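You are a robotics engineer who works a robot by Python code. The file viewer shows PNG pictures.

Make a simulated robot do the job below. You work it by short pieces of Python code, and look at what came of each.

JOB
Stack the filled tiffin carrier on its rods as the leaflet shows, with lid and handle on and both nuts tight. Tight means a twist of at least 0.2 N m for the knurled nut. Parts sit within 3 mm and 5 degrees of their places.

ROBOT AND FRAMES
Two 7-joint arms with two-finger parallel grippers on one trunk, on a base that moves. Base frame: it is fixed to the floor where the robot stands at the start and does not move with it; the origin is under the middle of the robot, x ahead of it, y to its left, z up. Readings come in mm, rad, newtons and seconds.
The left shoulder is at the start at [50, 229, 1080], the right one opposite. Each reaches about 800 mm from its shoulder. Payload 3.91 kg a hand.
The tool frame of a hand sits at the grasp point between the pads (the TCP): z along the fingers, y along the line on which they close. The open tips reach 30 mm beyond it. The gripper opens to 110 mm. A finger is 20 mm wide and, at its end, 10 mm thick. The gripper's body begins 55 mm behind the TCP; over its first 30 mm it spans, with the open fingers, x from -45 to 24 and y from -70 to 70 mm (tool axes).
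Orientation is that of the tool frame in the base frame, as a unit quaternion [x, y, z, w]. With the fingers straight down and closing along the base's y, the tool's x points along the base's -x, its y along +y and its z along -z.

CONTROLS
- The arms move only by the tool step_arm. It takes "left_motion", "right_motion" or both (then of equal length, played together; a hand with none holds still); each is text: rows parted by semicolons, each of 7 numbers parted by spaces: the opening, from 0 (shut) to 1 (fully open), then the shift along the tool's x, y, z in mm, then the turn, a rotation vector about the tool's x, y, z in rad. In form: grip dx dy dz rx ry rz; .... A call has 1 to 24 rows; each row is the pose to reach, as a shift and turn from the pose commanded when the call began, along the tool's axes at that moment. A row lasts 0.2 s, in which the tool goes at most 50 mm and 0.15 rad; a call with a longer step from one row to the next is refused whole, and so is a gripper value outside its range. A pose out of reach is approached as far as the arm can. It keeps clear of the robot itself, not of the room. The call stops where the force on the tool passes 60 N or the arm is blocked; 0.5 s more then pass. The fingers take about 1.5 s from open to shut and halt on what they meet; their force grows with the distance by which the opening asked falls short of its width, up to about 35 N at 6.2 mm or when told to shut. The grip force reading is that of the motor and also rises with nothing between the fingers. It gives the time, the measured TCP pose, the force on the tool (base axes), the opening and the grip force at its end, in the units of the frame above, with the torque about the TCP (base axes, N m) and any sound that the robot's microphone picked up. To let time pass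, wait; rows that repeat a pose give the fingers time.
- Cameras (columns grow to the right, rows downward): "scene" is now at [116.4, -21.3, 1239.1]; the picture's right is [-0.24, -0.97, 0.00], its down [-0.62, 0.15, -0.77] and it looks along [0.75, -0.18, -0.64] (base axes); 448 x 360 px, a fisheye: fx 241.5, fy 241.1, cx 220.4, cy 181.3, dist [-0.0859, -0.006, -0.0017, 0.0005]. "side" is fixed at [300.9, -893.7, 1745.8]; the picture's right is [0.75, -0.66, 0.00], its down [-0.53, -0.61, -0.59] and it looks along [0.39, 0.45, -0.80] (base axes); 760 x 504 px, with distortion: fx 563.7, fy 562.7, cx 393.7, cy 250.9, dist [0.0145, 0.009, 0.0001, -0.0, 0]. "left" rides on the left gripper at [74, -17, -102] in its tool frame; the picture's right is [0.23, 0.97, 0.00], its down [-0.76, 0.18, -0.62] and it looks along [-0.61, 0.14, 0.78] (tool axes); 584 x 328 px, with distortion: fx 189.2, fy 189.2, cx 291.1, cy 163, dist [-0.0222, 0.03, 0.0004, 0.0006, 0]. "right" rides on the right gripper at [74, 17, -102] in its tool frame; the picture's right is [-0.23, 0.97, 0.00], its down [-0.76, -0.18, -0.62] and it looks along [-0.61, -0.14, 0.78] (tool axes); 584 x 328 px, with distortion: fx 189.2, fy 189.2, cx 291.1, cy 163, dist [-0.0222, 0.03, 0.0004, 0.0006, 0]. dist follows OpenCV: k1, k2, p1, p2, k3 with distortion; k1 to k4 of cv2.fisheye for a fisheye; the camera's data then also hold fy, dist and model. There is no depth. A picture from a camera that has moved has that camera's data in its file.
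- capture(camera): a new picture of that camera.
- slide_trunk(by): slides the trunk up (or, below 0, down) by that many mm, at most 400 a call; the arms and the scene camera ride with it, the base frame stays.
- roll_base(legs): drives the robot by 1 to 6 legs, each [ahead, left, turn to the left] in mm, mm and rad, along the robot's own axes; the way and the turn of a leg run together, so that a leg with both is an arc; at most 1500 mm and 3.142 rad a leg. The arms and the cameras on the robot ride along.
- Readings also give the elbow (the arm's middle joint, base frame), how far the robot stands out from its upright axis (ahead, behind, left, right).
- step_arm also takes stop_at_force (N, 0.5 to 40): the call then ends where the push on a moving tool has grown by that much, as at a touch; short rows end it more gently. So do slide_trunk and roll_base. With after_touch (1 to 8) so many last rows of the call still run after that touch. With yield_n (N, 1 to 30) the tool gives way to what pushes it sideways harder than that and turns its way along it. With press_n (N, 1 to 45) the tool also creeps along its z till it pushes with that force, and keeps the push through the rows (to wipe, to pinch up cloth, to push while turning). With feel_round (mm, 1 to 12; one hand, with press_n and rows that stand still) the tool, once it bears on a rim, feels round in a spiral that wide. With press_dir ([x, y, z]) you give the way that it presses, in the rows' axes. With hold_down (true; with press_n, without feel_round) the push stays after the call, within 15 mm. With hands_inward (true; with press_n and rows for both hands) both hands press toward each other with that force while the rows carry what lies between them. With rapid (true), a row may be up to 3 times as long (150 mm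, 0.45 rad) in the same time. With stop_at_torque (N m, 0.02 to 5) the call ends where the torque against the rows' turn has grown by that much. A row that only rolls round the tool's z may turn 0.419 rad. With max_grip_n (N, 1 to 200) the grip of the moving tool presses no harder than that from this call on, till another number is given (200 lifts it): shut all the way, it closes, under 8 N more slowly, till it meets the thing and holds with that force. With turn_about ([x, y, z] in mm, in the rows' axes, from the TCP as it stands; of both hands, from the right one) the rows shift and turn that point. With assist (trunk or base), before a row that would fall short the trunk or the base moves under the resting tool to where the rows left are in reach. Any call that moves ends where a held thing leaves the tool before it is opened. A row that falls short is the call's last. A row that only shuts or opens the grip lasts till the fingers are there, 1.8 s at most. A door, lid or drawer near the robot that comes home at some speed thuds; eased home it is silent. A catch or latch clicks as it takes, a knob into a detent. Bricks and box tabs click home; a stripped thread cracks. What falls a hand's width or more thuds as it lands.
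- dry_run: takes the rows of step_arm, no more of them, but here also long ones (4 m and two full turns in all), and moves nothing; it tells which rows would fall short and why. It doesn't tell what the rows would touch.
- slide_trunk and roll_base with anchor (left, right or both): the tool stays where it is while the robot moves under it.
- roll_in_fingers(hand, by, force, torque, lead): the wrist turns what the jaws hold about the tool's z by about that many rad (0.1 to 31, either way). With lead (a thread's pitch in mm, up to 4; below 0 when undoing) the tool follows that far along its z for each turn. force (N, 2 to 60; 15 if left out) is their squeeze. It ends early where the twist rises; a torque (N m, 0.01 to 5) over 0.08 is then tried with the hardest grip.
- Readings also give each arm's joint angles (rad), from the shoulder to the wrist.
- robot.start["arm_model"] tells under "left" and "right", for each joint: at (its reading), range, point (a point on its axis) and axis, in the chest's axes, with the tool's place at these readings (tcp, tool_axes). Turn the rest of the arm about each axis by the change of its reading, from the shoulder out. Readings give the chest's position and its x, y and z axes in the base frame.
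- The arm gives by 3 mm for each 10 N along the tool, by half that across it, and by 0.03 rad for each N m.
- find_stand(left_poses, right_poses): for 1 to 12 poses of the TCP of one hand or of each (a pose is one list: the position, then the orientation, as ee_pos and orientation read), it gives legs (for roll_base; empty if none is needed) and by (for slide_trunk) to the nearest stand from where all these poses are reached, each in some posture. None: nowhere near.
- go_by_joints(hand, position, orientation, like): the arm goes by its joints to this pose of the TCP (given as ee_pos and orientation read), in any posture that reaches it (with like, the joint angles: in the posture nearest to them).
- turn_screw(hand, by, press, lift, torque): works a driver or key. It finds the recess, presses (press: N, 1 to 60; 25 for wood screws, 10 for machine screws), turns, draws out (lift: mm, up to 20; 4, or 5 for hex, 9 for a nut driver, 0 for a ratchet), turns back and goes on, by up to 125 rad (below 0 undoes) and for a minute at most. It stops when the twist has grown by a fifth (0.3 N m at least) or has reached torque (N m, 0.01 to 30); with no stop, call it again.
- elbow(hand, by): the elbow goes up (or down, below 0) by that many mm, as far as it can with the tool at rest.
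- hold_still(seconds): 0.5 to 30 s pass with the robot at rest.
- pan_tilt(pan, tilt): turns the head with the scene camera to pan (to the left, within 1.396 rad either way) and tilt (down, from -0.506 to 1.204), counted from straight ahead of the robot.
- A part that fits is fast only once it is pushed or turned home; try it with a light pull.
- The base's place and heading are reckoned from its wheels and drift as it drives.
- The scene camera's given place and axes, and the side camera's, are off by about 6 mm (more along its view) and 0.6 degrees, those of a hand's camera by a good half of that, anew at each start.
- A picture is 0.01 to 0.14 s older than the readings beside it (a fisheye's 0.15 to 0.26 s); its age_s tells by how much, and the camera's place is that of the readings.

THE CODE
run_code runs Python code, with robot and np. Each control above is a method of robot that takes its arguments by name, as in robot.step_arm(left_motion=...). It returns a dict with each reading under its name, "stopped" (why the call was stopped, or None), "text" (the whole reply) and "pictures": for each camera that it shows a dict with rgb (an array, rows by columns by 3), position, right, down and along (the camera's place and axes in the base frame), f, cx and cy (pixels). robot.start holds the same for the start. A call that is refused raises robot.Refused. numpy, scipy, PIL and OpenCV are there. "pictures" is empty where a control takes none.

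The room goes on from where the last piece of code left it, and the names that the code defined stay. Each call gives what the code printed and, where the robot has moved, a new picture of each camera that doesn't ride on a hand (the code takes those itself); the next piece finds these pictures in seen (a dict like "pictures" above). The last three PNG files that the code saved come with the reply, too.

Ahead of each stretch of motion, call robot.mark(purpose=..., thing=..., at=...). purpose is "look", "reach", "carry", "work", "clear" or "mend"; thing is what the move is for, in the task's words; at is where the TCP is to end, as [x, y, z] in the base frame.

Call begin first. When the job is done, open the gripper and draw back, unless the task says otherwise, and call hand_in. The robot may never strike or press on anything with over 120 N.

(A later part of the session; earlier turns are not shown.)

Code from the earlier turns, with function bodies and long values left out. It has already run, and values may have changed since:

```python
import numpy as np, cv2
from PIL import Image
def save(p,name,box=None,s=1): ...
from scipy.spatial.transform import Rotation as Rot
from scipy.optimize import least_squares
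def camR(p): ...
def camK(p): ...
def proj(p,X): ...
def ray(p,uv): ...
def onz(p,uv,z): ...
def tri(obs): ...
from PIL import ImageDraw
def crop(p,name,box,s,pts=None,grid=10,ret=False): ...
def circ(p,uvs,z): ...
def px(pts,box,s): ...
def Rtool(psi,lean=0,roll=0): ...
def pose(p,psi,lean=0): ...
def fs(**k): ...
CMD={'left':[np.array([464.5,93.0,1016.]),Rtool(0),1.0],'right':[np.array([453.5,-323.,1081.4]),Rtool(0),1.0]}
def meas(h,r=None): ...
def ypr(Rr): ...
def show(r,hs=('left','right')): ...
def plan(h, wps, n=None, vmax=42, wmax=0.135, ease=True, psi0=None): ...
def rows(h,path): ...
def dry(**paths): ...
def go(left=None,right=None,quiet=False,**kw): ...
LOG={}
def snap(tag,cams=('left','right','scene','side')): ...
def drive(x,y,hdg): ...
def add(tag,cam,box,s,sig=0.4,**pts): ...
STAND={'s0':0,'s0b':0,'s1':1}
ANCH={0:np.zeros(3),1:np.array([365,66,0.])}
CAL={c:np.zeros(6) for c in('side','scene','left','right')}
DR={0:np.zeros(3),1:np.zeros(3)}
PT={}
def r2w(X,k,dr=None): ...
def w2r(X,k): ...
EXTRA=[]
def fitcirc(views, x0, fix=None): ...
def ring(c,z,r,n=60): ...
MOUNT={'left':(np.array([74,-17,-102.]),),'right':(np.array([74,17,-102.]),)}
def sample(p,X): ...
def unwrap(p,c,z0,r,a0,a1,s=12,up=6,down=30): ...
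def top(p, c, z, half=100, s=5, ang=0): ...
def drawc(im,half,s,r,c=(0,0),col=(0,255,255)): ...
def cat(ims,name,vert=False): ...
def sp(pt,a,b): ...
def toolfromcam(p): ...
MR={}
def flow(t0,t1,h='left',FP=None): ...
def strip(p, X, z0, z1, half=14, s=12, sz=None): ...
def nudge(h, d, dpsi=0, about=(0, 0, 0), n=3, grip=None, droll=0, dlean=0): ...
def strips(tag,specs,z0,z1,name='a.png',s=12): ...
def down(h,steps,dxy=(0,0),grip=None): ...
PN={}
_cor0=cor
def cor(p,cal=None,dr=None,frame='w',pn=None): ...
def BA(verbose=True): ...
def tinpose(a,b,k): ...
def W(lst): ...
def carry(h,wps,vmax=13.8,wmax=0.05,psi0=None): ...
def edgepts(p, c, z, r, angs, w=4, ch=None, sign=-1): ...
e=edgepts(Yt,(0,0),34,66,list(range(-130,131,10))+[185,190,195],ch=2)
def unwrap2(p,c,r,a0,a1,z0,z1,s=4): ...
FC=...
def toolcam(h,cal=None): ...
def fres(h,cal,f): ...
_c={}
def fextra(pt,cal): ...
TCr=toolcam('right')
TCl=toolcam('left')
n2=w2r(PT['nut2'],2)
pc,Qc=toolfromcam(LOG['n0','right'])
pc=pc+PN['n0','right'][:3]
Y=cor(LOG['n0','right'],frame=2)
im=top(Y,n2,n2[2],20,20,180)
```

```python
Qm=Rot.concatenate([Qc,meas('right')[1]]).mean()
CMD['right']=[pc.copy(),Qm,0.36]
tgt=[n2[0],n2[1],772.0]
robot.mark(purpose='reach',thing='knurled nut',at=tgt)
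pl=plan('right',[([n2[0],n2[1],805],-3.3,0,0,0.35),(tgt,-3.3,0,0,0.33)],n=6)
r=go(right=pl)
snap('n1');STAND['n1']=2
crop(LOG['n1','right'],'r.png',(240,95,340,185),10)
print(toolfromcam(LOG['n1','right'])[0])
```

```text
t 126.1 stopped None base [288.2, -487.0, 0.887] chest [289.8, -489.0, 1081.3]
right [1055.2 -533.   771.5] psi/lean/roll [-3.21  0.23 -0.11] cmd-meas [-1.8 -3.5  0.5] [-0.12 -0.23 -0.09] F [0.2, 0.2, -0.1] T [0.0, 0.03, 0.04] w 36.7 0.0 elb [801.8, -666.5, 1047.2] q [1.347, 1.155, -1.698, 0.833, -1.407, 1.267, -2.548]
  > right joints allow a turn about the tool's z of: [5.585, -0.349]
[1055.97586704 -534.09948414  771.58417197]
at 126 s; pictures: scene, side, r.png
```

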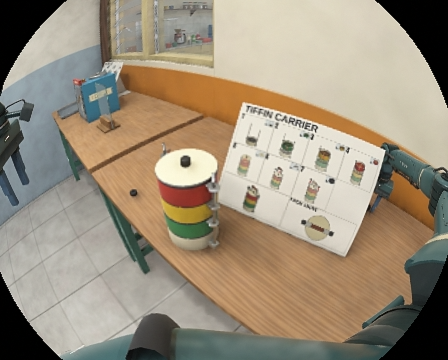

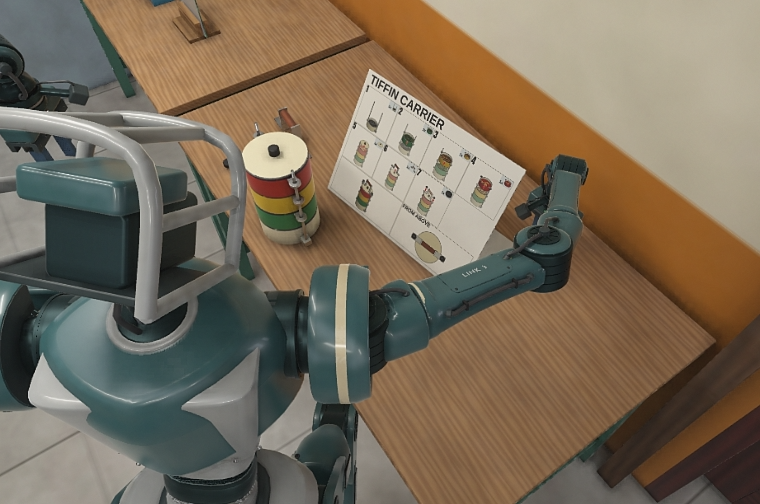

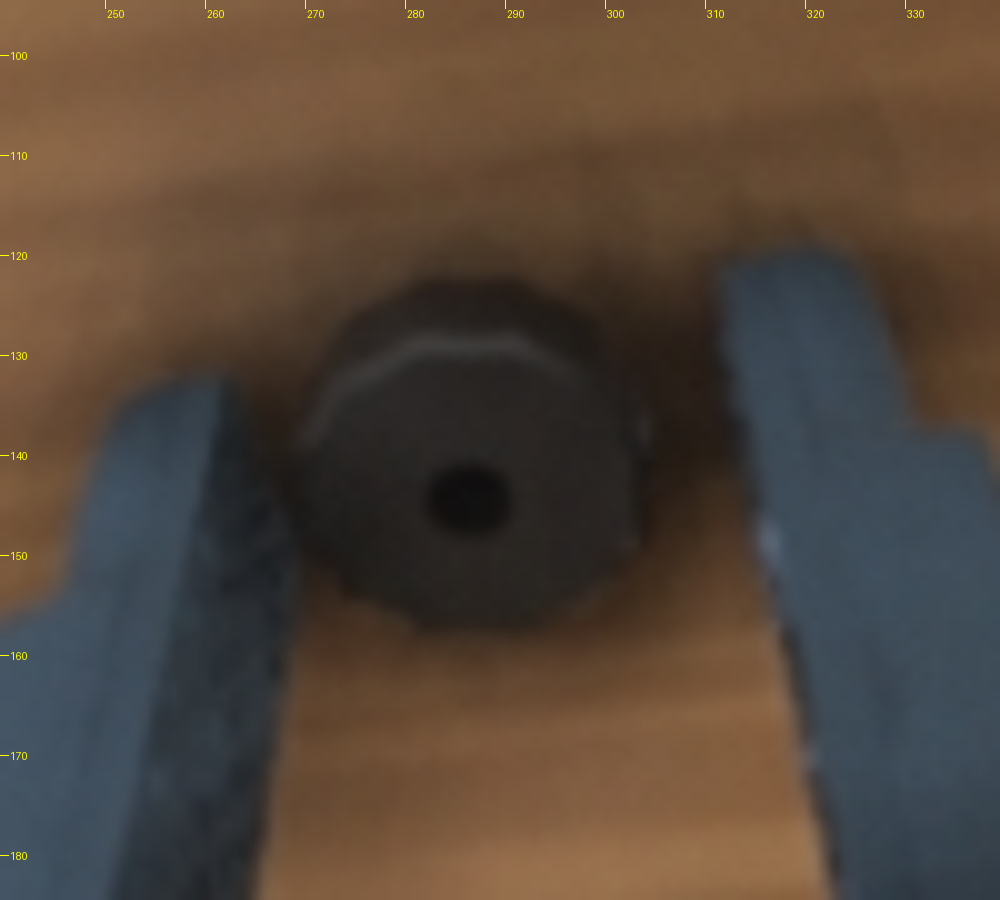

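```python
def tooltop(h,tag,z,half=22,s=18,c=(0,0),gam=0.6):
    Yt=dict(TCr if h=='right' else TCl);Yt['rgb']=(255*(np.asarray(LOG[tag,h]['rgb'])/255.)**gam).astype(np.uint8)
    t=(np.arange(int(2*half*s))+.5)/s-half
    X=np.stack(np.broadcast_arrays(c[0]-t[:,None],c[1]+t[None,:],np.full((1,1),z)),-1)  # up=+x, right=+y
    im=Image.fromarray(sample(Yt,X));d=ImageDraw.Draw(im)
    d.line([(half*s,0),(half*s,2*half*s)],fill=(255,255,0));d.line([(0,half*s),(2*half*s,half*s)],fill=(255,255,0))
    return im
o=onz(TCr,px([(469,501)],(240,95),10),18.3)[0];print(o)
im=tooltop('right','n1',18.3,c=o[:2]);drawc(im,22,18,13);im.save('a.png')
```

```text
[ 0.99938358 -2.15448127 18.3       ]
at 126 s; pictures: a.png
```

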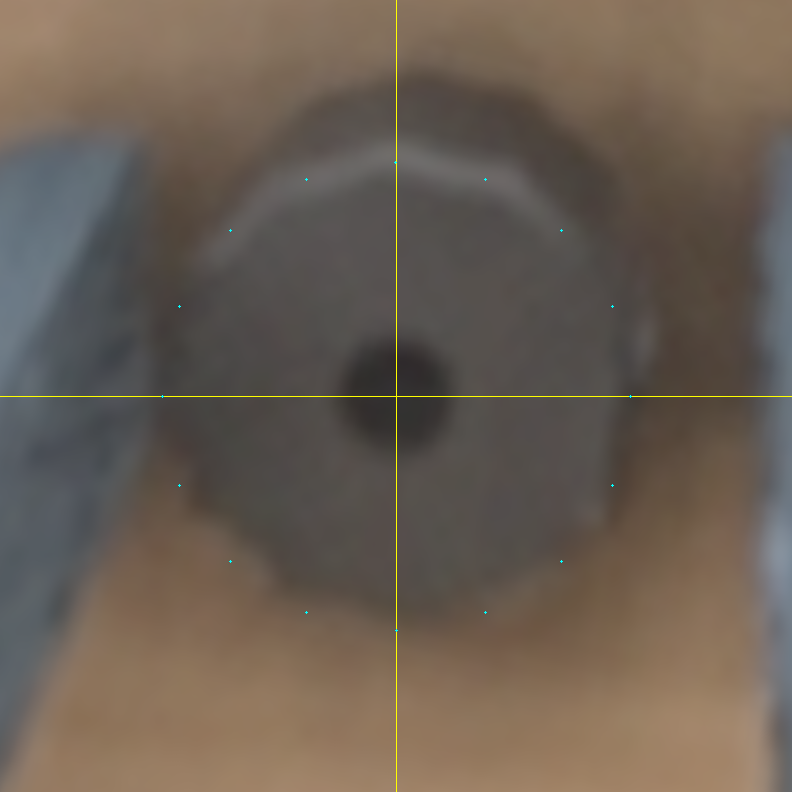

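```python
p,Q,_=CMD['right']
d=Q.apply([1.0,-2.15,0]);d[2]=0
pl=nudge('right',d,-14,n=3);pl+=[(pl[-1][0],pl[-1][1],0.0)]*2
robot.mark(purpose='reach',thing='knurled nut',at=pl[-1][0].tolist())
r=go(right=pl)
snap('n2');STAND['n2']=2
print(toolfromcam(LOG['n2','right'])[0])
im=tooltop('right','n2',18.3);drawc(im,22,18,13);im.save('a.png')
```

```text
t 127.8 stopped None base [288.2, -487.0, 0.887] chest [289.8, -489.0, 1081.3]
right [1053.1 -535.2  771.7] psi/lean/roll [-17.14   0.15  -0.21] cmd-meas [-0.8 -3.4  0.3] [-0.24 -0.08 -0.16] F [-0.1, -0.3, -0.7] T [-0.03, 0.01, 0.01] w 25.8 34.8 elb [800.2, -667.5, 1049.4] q [1.346, 1.169, -1.696, 0.855, -1.412, 1.262, -2.297]
  > right joints allow a turn about the tool's z of: [5.236, -0.698]
[1053.45672622 -537.03362835  771.37301675]
at 128 s; pictures: scene, side, a.png
```

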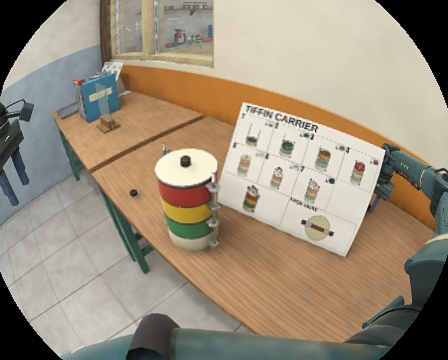

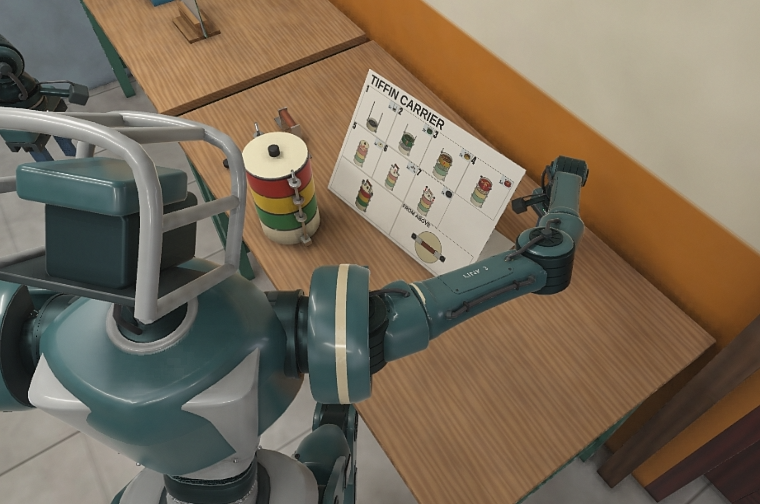

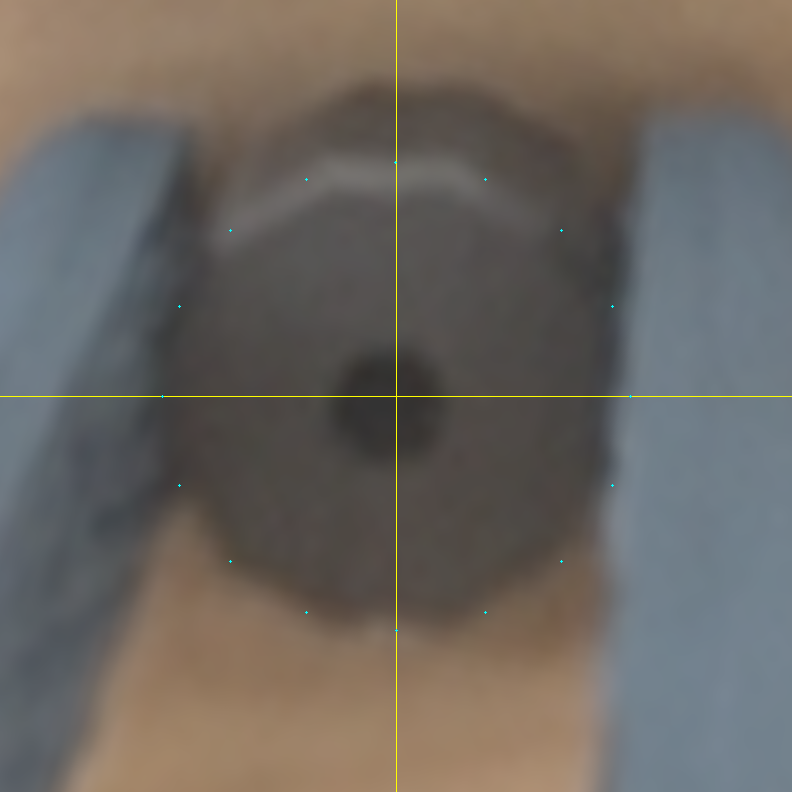

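```python
tgt=[845,-585,1000]
robot.mark(purpose='carry',thing='knurled nut',at=tgt)
pl=plan('right',[([1052,-545,810],-15,0,0,0),([1015,-620,890],-10,0,0,0),([915,-635,965],-5,0,0,0),(tgt,0,0,0,0)],vmax=28);print(len(pl))
r=go(right=pl)
snap('n3',('right',));STAND['n3']=2
tooltop('right','n3',18.3).save('a.png')
if not r['stopped'] and r['right_gripper_width']>24:
    robot.mark(purpose='reach',thing='handle',at=[720,160,1060])
    r=drive(300,-130,0)
    snap('s3');STAND['s3']=3;ANCH[3]=np.array([300,-130,0.]);DR[3]=DR[2].copy()
    save(LOG['s3','left'],'l.png',None,2)
    crop(LOG['s3','scene'],'c.png',(30,130,260,330),6)
```

```text
16
t 131.5 stopped None base [288.2, -487.0, 0.887] chest [288.5, -488.0, 1081.9]
right [ 846.8 -584.   998.6] psi/lean/roll [ 0.11  0.34 -0.46] cmd-meas [-1.8 -1.   1.4] [-0.46 -0.34 -0.11] F [-0.6, 0.1, 0.5] T [-0.02, -0.02, 0.01] w 25.8 35.7 elb [708.0, -823.9, 1075.3] q [1.824, 1.773, -1.419, 1.984, -1.443, 1.955, -2.03]
  > right joints allow a turn about the tool's z of: [4.887, -0.873]
leg [169.34550515 328.04753386] -0.887
t 135.0 stopped None base [301.2, -128.8, -0.008] chest [302.5, -130.3, 1080.0]
left [ 721.9  159.6 1059.4] psi/lean/roll [86.19 -0.07 -0.25] cmd-meas [-0.8 -0.4  1.3] [-0.09 -0.24 -0.21] F [0.0, -0.6, 0.4] T [-0.01, 0.0, 0.01] w 50.0 0.0 elb [511.2, 354.3, 1156.0] q [2.032, 1.035, -1.613, 1.801, -1.251, 1.862, -0.82]
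right [ 580.6 -623.6  999.1] psi/lean/roll [-50.67   0.3   -0.37] cmd-meas [-1.9  0.8  1.4] [-0.46  0.09 -0.11] F [-0.3, -0.1, -1.2] T [0.0, -0.01, 0.01] w 25.8 35.0 elb [304.6, -666.4, 1070.9] q [1.824, 1.775, -1.419, 1.984, -1.443, 1.955, -2.032]
at 135 s; pictures: scene, side, a.png, l.png, c.png
```

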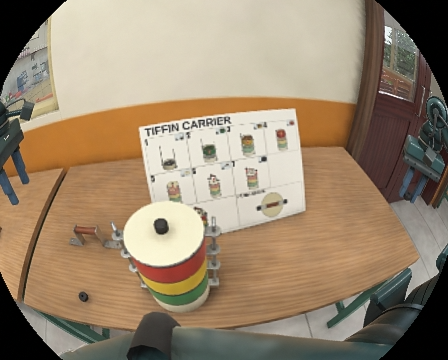

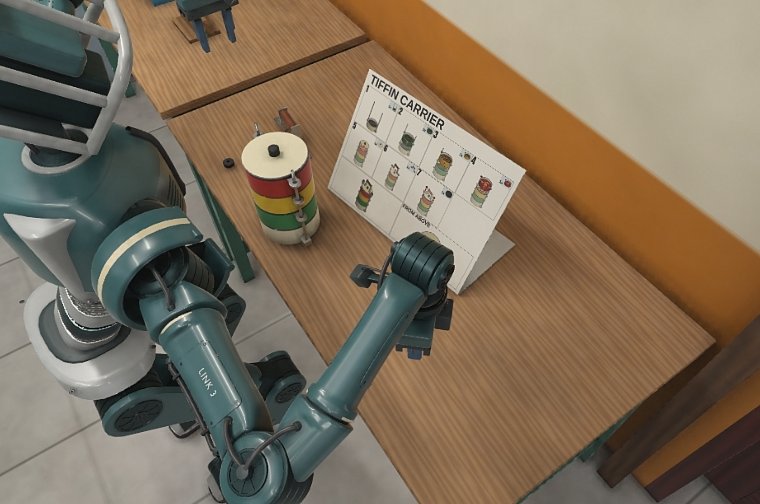

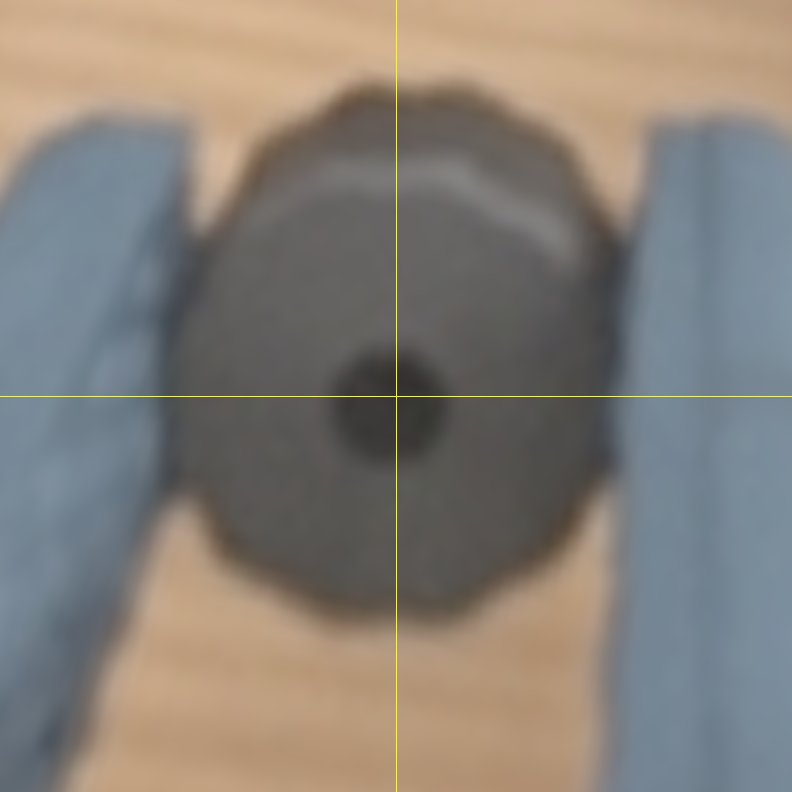

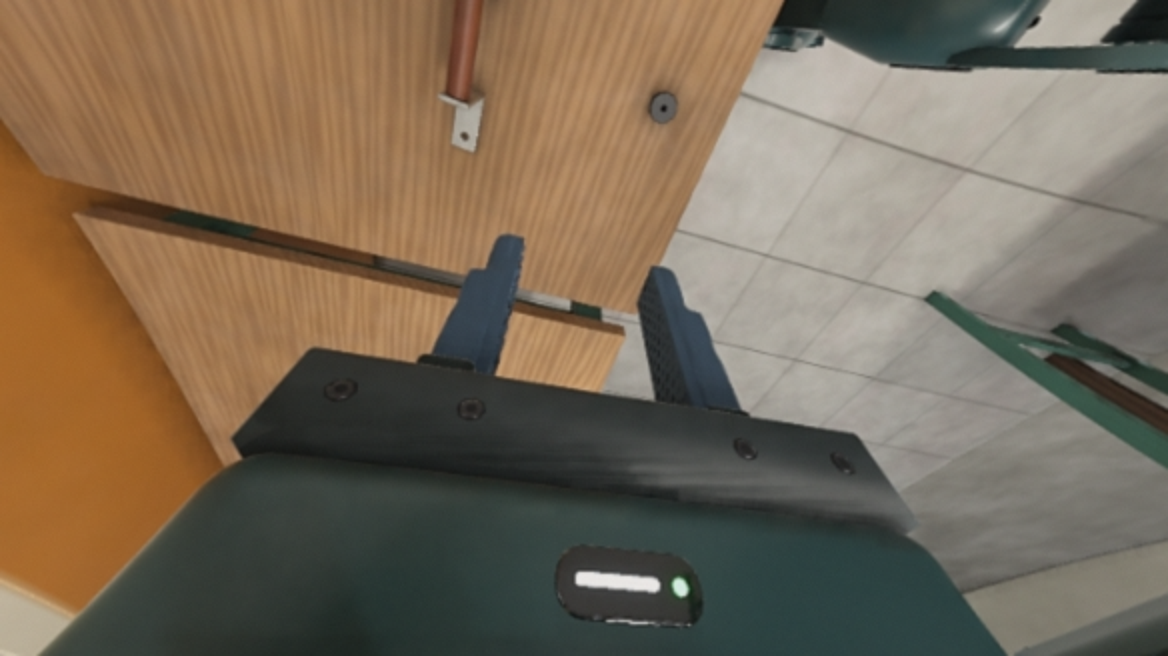

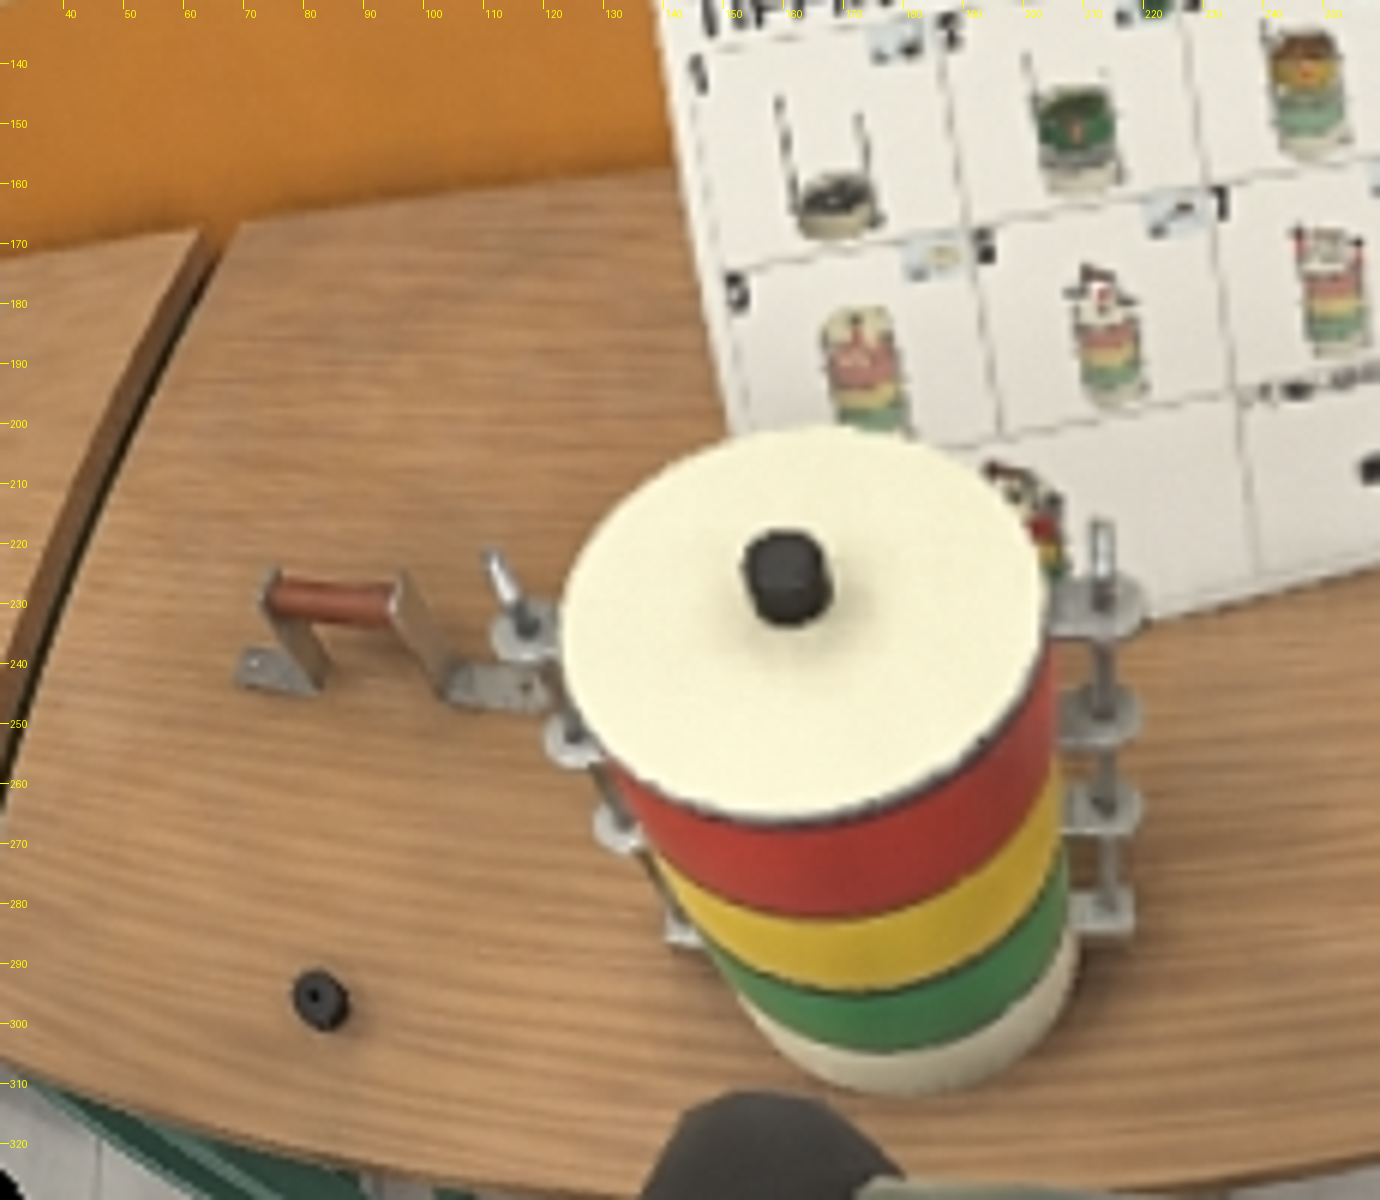

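```python
add('s3','scene',(30,130),6,0.3,rodLtop=(491,553),rodRtop=(1102,522),nut1=(315,996),hR=(528,689),hL=(256,662),rodRbot=(1110,908))
add('s3','left',(0,0),2,0.4,hL=(464.5,136),nut1=(664,108.5))
add('g3','side',(230,100),10,0.4,pRn=(610,277),pRf=(695,245),pLn=(483,103),pLf=(568,80))
add('s1','left',(295,0),8,0.6,pRf=(146,73),pRn=(266,52),pLf=(158,497),pLn=(263,490))
add('s3','scene',(30,130),6,0.6,pRf=(404,570),pRn=(390,600),pLf=(276,570),pLn=(262,595))
s=BA()
for k in['rodLtop','rodRtop','hL','hR','pRn','pRf','pLn','pLf','nut1']: print(k,w2r(PT[k],3).round(1))
print(tinpose('hL','hR',3),tinpose('rodLtop','rodRtop',3))
```

```text
side [ 1.8  2.3 -2.1] [-0.16  0.08 -0.13]
scene [ 2.9  4.8 -3.7] [ 0.66  0.26 -0.25]
left [-0.6  0.2 -4.2] [ 0.19  0.04 -0.11]
right [-0.1 -1.7  0.5] [0.21 0.44 0.1 ]
drift 1 [-2.5 -2.7] 0.39
drift 2 [ 0.8 -0.8] -0.33
drift 3 [ 5.3 -0.4] 0.06
cost 57.38777704927096 204
[(('g0', 'left', 'leafBL'), [-0.4, 1.1]), (('s3', 'scene', 'pRn'), [0.2, 1.3])]
rodLtop [668.1 -44.2 976.2]
rodRtop [ 646.3 -203.   976.2]
hL [838.7 185.6 742.1]
hR [808.   28.3 742.1]
pRn [805.8  71.5 808.8]
pRf [828.3  68.  807.2]
pLn [819.1 145.6 808.5]
pLf [841.5 141.7 804.9]
nut1 [647.1 127.2 752.6]
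(array([823.34441933, 106.9062853 , 742.08097139]), np.float64(78.94998907158306)) (array([ 657.18251351, -123.5885915 ,  976.17150221]), np.float64(82.16621876268434))
at 135 s; pictures: none, as the robot has not moved
```

```python
tgt=[822,101,880]
robot.mark(purpose='reach',thing='handle',at=tgt)
pl=plan('left',[([800,113,950],81,0,0,0.42),(tgt,79,0,0,0.36)],vmax=38)
r=go(left=pl)
snap('h0');STAND['h0']=3
crop(LOG['h0','left'],'l.png',(230,0,400,200),6)
```

```text
t 137.0 stopped None base [301.3, -128.5, -0.008] chest [303.4, -129.4, 1078.4]
left [823.1 100.5 878. ] psi/lean/roll [79.29 -0.13 -0.34] cmd-meas [-1.1  0.5  2. ] [-0.19 -0.31 -0.29] F [0.1, -0.3, 0.5] T [-0.02, 0.02, -0.01] w 40.2 0.1 elb [594.0, 293.5, 1100.0] q [1.67, 0.744, -1.754, 1.513, -1.487, 1.468, -0.993]
  > left joints allow a turn about the tool's z of: [1.92, -4.014]
at 137 s; pictures: scene, side, l.png
```

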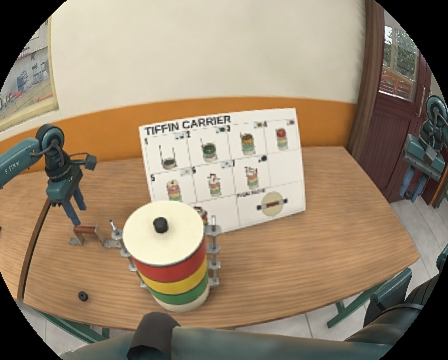

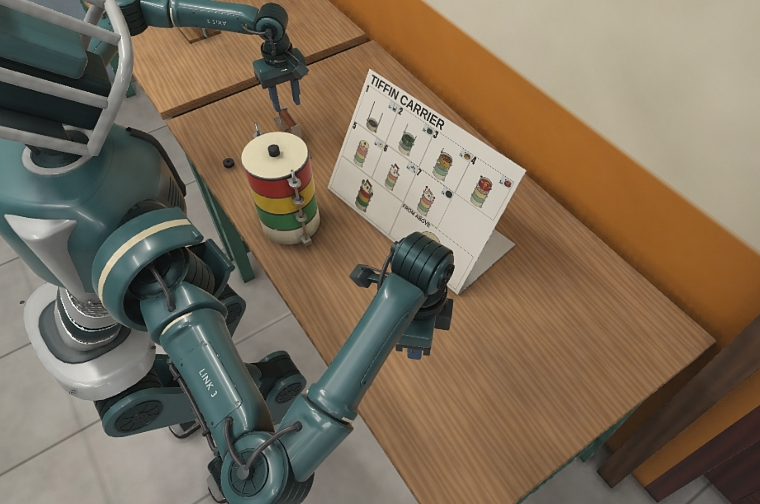

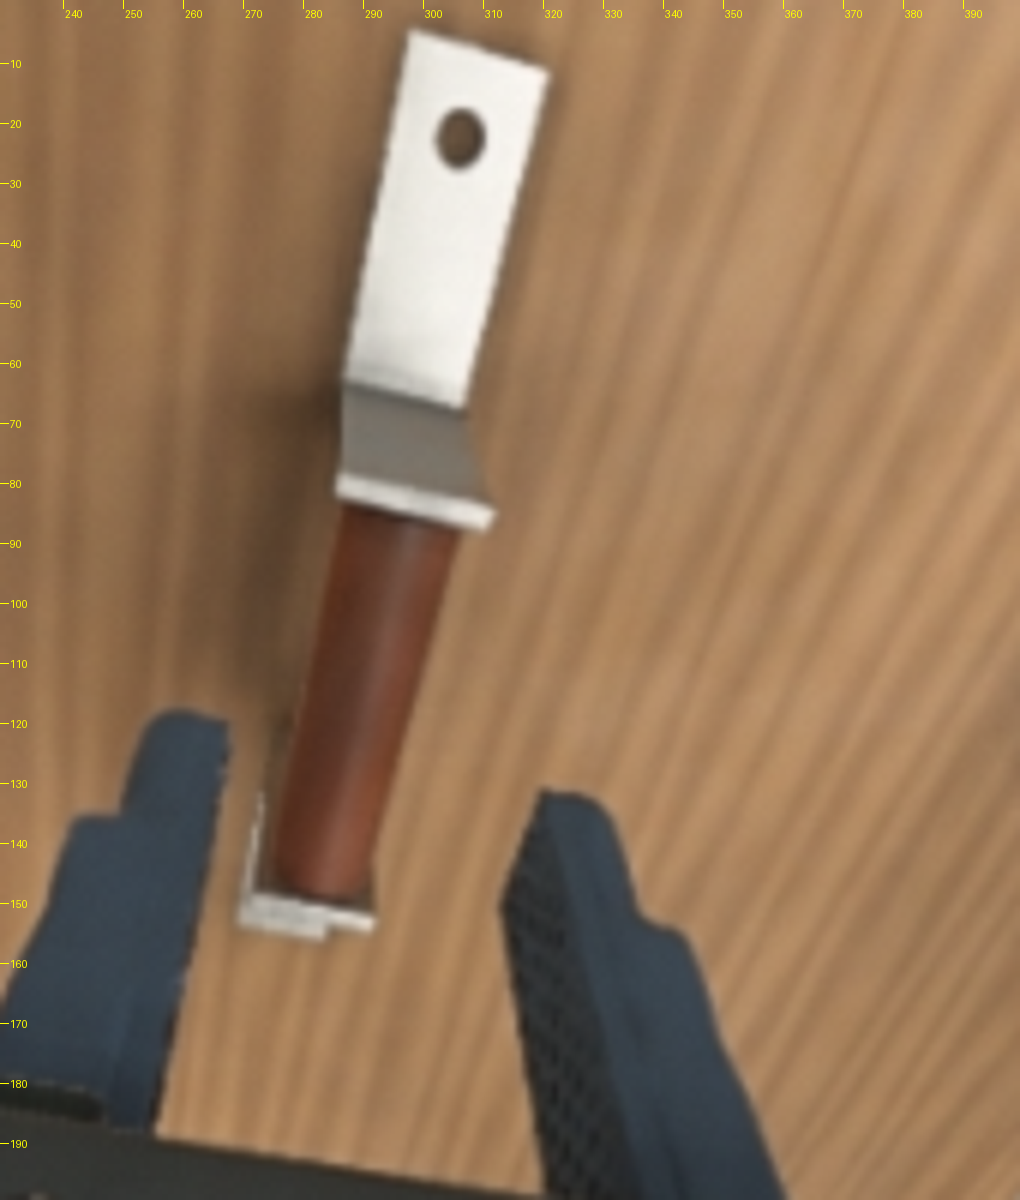

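```python
add('h0','left',(230,0),6,0.3,hR=(461,139))
add('h0','left',(230,0),6,0.4,pRf=(336,485),pRn=(491,521),pLn=(374,923))
s=BA(False)
pc,Qc=toolfromcam(LOG['h0','left']);pc=pc+PN['h0','left'][:3];print(pc,ypr(Qc))
for k in['hL','hR','pRn','pRf','pLn','pLf']: print(k,w2r(PT[k],3).round(1))
hc,ha=tinpose('hL','hR',3);print(hc,ha)
Y=cor(LOG['h0','left'],frame=3)
ims=[]
for z in(742.1,797):
    im=top(Y,hc,z,100,5,ha+180).crop((350,0,650,1000));d=ImageDraw.Draw(im);d.line([(150,0),(150,1000)],fill=(0,255,255));d.line([(0,500),(300,500)],fill=(0,255,255));ims.append(im)
cat(ims,'a.png')
```

```text
[822.99031072 100.38479697 877.61445492] [79.23 -0.12 -0.44]
hL [839.6 186.2 742.1]
hR [809.8  28.8 742.1]
pRn [806.3  72.  809.4]
pRf [829.2  68.4 807.5]
pLn [820.1 146.  808.9]
pLf [842.3 142.1 805.3]
[824.67636122 107.51763807 742.12612426] 79.27447618065874
at 137 s; pictures: a.png
```

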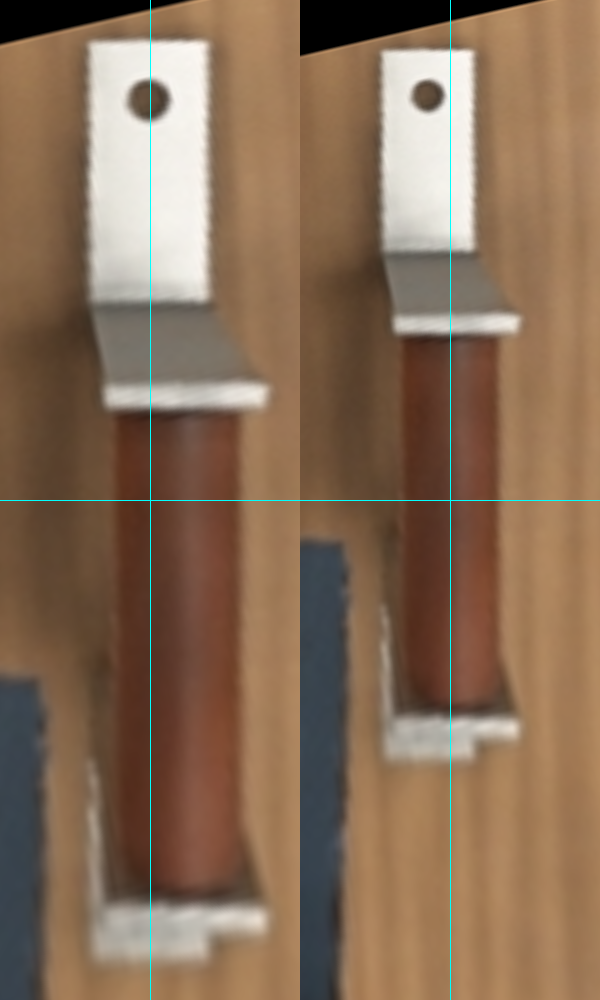

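```python
CMD['left']=[pc.copy(),Rot.concatenate([Qc,meas('left')[1]]).mean(),0.36]
tgt=[823.3,101.6,815]
robot.mark(purpose='reach',thing='handle',at=tgt)
pl=plan('left',[([823.3,101.6,845],79.3,0,0,0.34),(tgt,79.3,0,0,0.3)],n=6);pl+=[(pl[-1][0],pl[-1][1],0.0)]*2
r=go(left=pl)
snap('h1',('left',));STAND['h1']=3
crop(LOG['h1','left'],'l.png',(230,0,400,200),6)
```

```text
t 139.4 stopped None base [301.3, -128.5, -0.008] chest [303.5, -129.4, 1078.4]
left [823.4 103.3 815.6] psi/lean/roll [79.29 -0.1   0.23] cmd-meas [-0.1 -1.7 -0.6] [-0.06  0.25  0.01] F [0.3, -0.1, -0.6] T [0.0, -0.03, 0.0] w 19.0 34.7 elb [597.3, 293.8, 1072.5] q [1.559, 0.74, -1.785, 1.496, -1.566, 1.346, -0.993]
  > left joints allow a turn about the tool's z of: [1.92, -4.014]
at 139 s; pictures: scene, side, l.png
```

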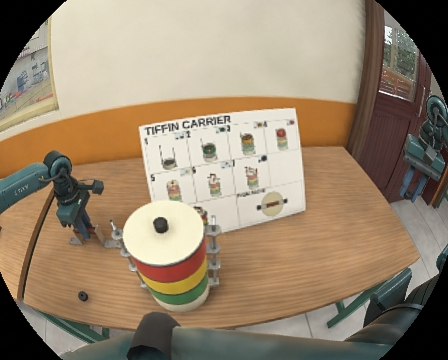

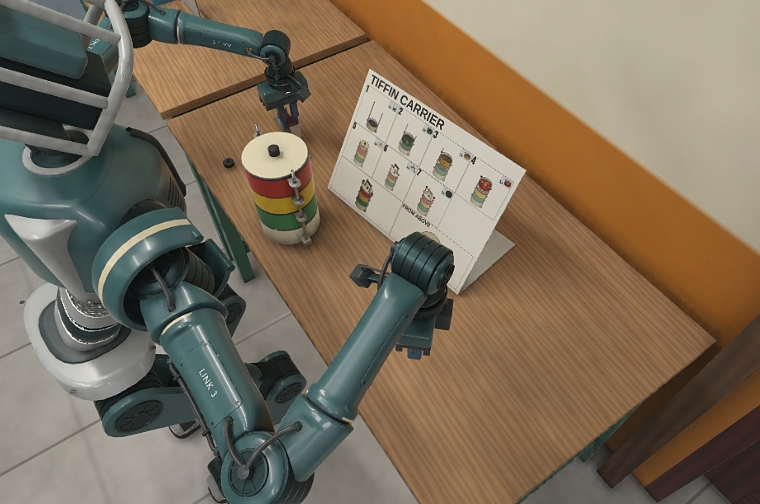

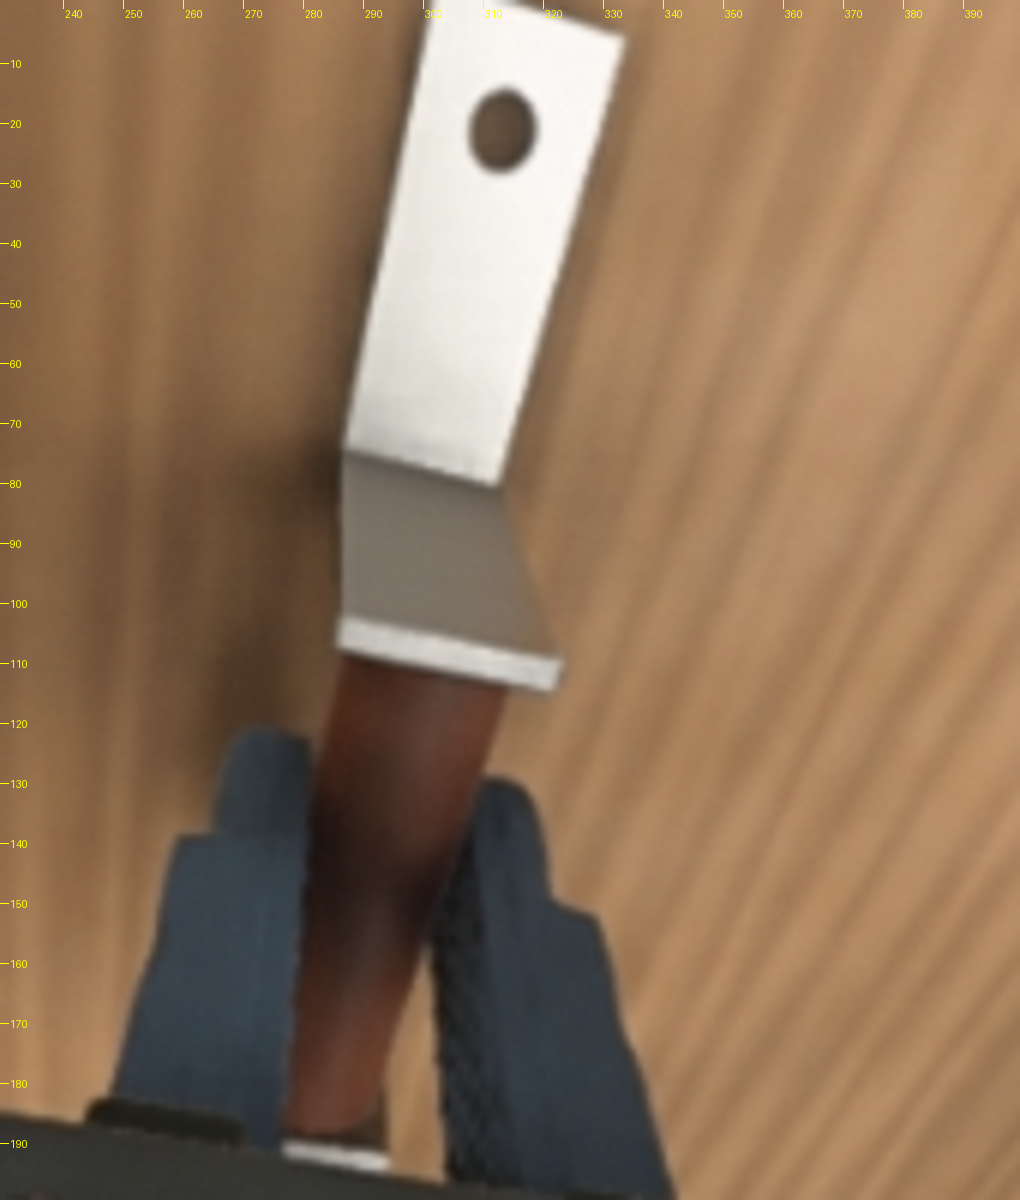

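```python
TCl=toolcam('left');TCr=toolcam('right')
hT=onz(TCl,px([(503,132)],(230,0),6),73.4)[0];print(hT)
rL,rR=w2r(PT['rodLtop'],3),w2r(PT['rodRtop'],3);cen,ra=tinpose('rodLtop','rodRtop',3);print(rL,rR,ra)
tgt=rR-Rtool(ra).apply([hT[0],hT[1],0]);tgt[2]=1058.5;tgt[:2]+=[-0.1,-1.0];print(tgt)
pl=plan('left',[([815,97,920],79.5,0,0,0),([772,45,1045],80.5,0,0,0),([692,-80,1080],82,0,0,0),([tgt[0]+1,tgt[1]+3,1072],ra,0,0,0),(tgt,ra,0,0,0)],vmax=23);print(len(pl))
robot.mark(purpose='carry',thing='handle',at=tgt.tolist())
r=go(left=pl)
snap('h2');STAND['h2']=3
strips('h2',((rL,('s3:side','side','scene')),(rR,('side','scene'))),935,1005,s=12)
crop(LOG['h2','left'],'l.png',(270,0,360,90),9)
```

```text
[75.64344426 -0.93659206 73.4       ]
[669.1069376  -43.81998045 976.34880713] [ 647.34606792 -202.53741741  976.35908087] 82.19316650936145
[ 656.59308808 -128.46784249 1058.5       ]
23
t 144.4 stopped None base [301.3, -128.5, -0.008] chest [302.3, -130.3, 1081.6]
left [ 657.  -126.9 1059.9] psi/lean/roll [81.81  0.17 -0.15] cmd-meas [-0.4 -1.6 -1.4] [ 0.15 -0.17  0.38] F [0.1, 0.0, 0.2] T [-0.03, 0.01, -0.01] w 19.0 34.7 elb [621.8, 170.6, 1220.0] q [2.037, 0.305, -1.527, 1.789, -1.094, 1.644, -0.194]
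  > left joints allow a turn about the tool's z of: [2.793, -4.014]
side [ 0.92 -0.4 ]
side [ 0.92 -0.4 ]
scene [ 0.39 -0.92]
side [ 0.89 -0.45]
scene [-0.21 -0.98]
at 144 s; pictures: scene, side, a.png, l.png
```

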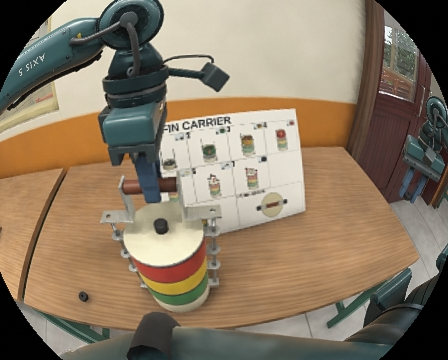

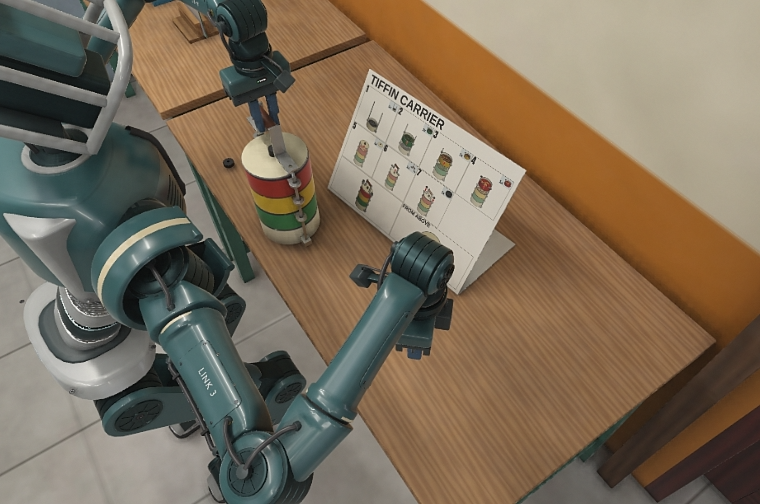

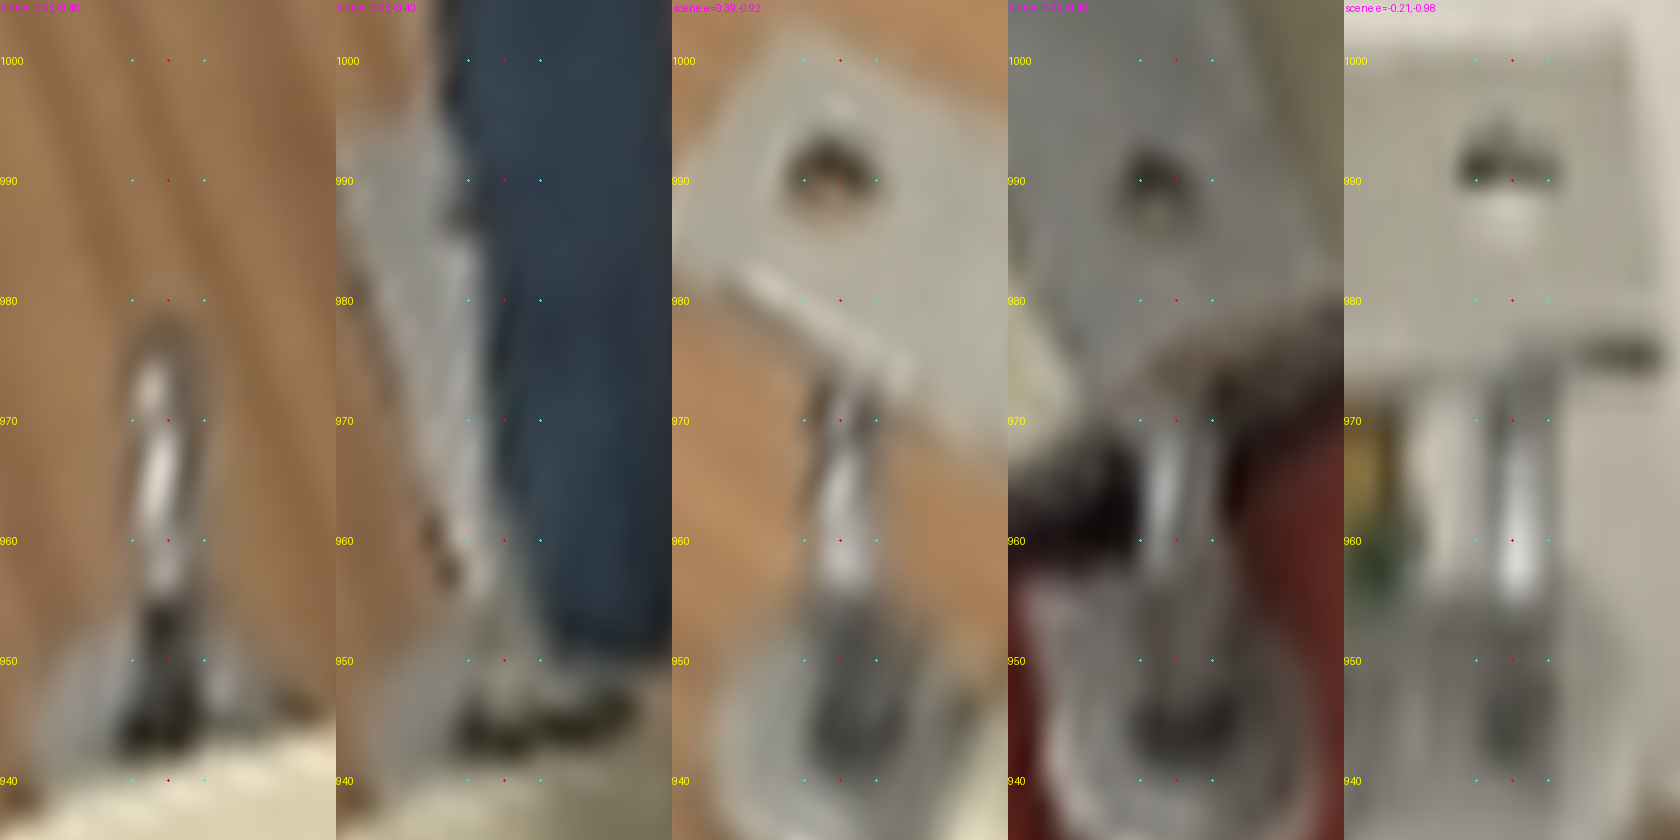

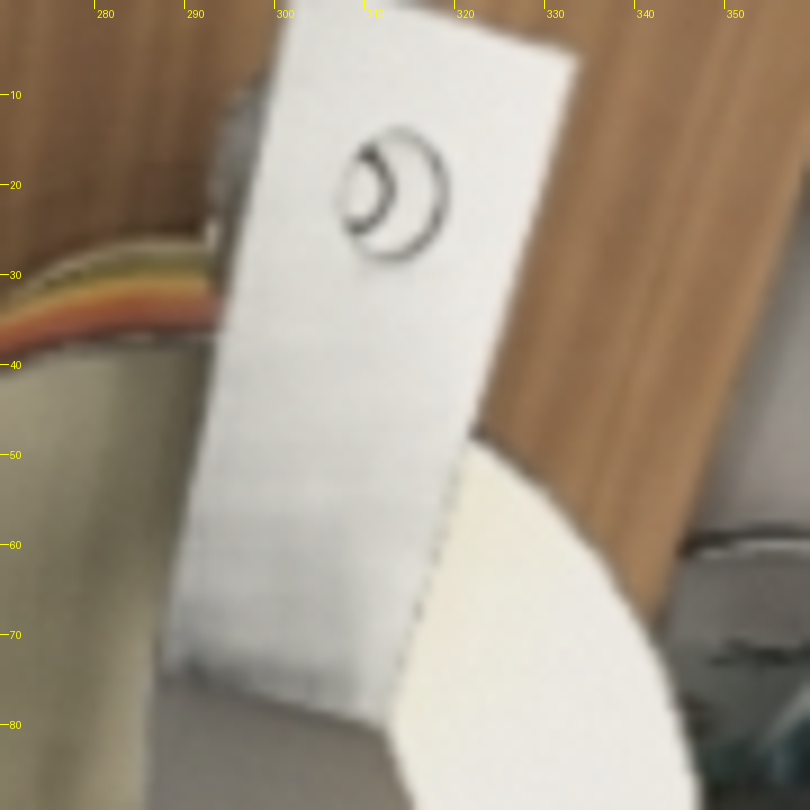

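```python
hh=onz(TCl,px([(394,197)],(270,0),9),73.4)[0];tt=onz(TCl,px([(358,190)],(270,0),9),83.3)[0];print(hh,tt,'hole-rod (n,t):',-(hh-tt)[1],-(hh-tt)[0])
n_=np.array([0.991,-0.136,0]);t_=np.array([0.136,0.991,0])
pl=nudge('left',0.95*n_-1.0*t_+[0,0,-4.5],0.6,about=(-4.6,-0.9,73),n=2)
p,Q,_=pl[-1];z=np.cumsum([1.5,1.5,1.5,2,2,3,4,4,3,2]+[1.5]*5)
pl+=[(p-[0,0,zz],Q,0.0) for zz in z]
robot.mark(purpose='carry',thing='handle',at=[p[0],p[1],1030.5])
r=go(left=pl,stop_at_force=4)
snap('h3');STAND['h3']=3
print(toolfromcam(LOG['h3','left'])[0])
crop(LOG['h3','left'],'l.png',(270,0,360,90),7)
crop(LOG['h3','scene'],'b.png',(90,160,240,280),8)
crop(LOG['h3','side'],'a.png',(230,100,330,200),9)
```

```text
[75.69752624 -0.99779369 73.4       ] [75.41249629 -3.30894729 83.3       ] hole-rod (n,t): -2.311153599375812 -0.2850299521596469
t 146.2 stopped stopped in row 7 (left hand): the force on the tool changed by as much as was asked; the commanded pose now lies on the row's line, as far along as the tool got base [301.3, -128.5, -0.008] chest [302.3, -130.3, 1081.6]
left [ 657.2 -127.9 1051.5] psi/lean/roll [82.87 -0.09  0.08] cmd-meas [0. 0. 0.] [0. 0. 0.] F [1.1, -0.8, -0.7] T [0.02, 0.01, 0.0] w 19.0 34.8 elb [624.8, 167.3, 1214.2] q [2.028, 0.3, -1.539, 1.798, -1.108, 1.632, -0.173]
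  > left joints allow a turn about the tool's z of: [2.967, -4.014]
  > stopped in row 7 (left hand): the force on the tool changed by as much as was asked; the commanded pose now lies on the row's line, as far along as the tool got
[ 655.37280151 -127.64222937 1053.20311485]
at 146 s; pictures: scene, side, l.png, b.png, a.png
```

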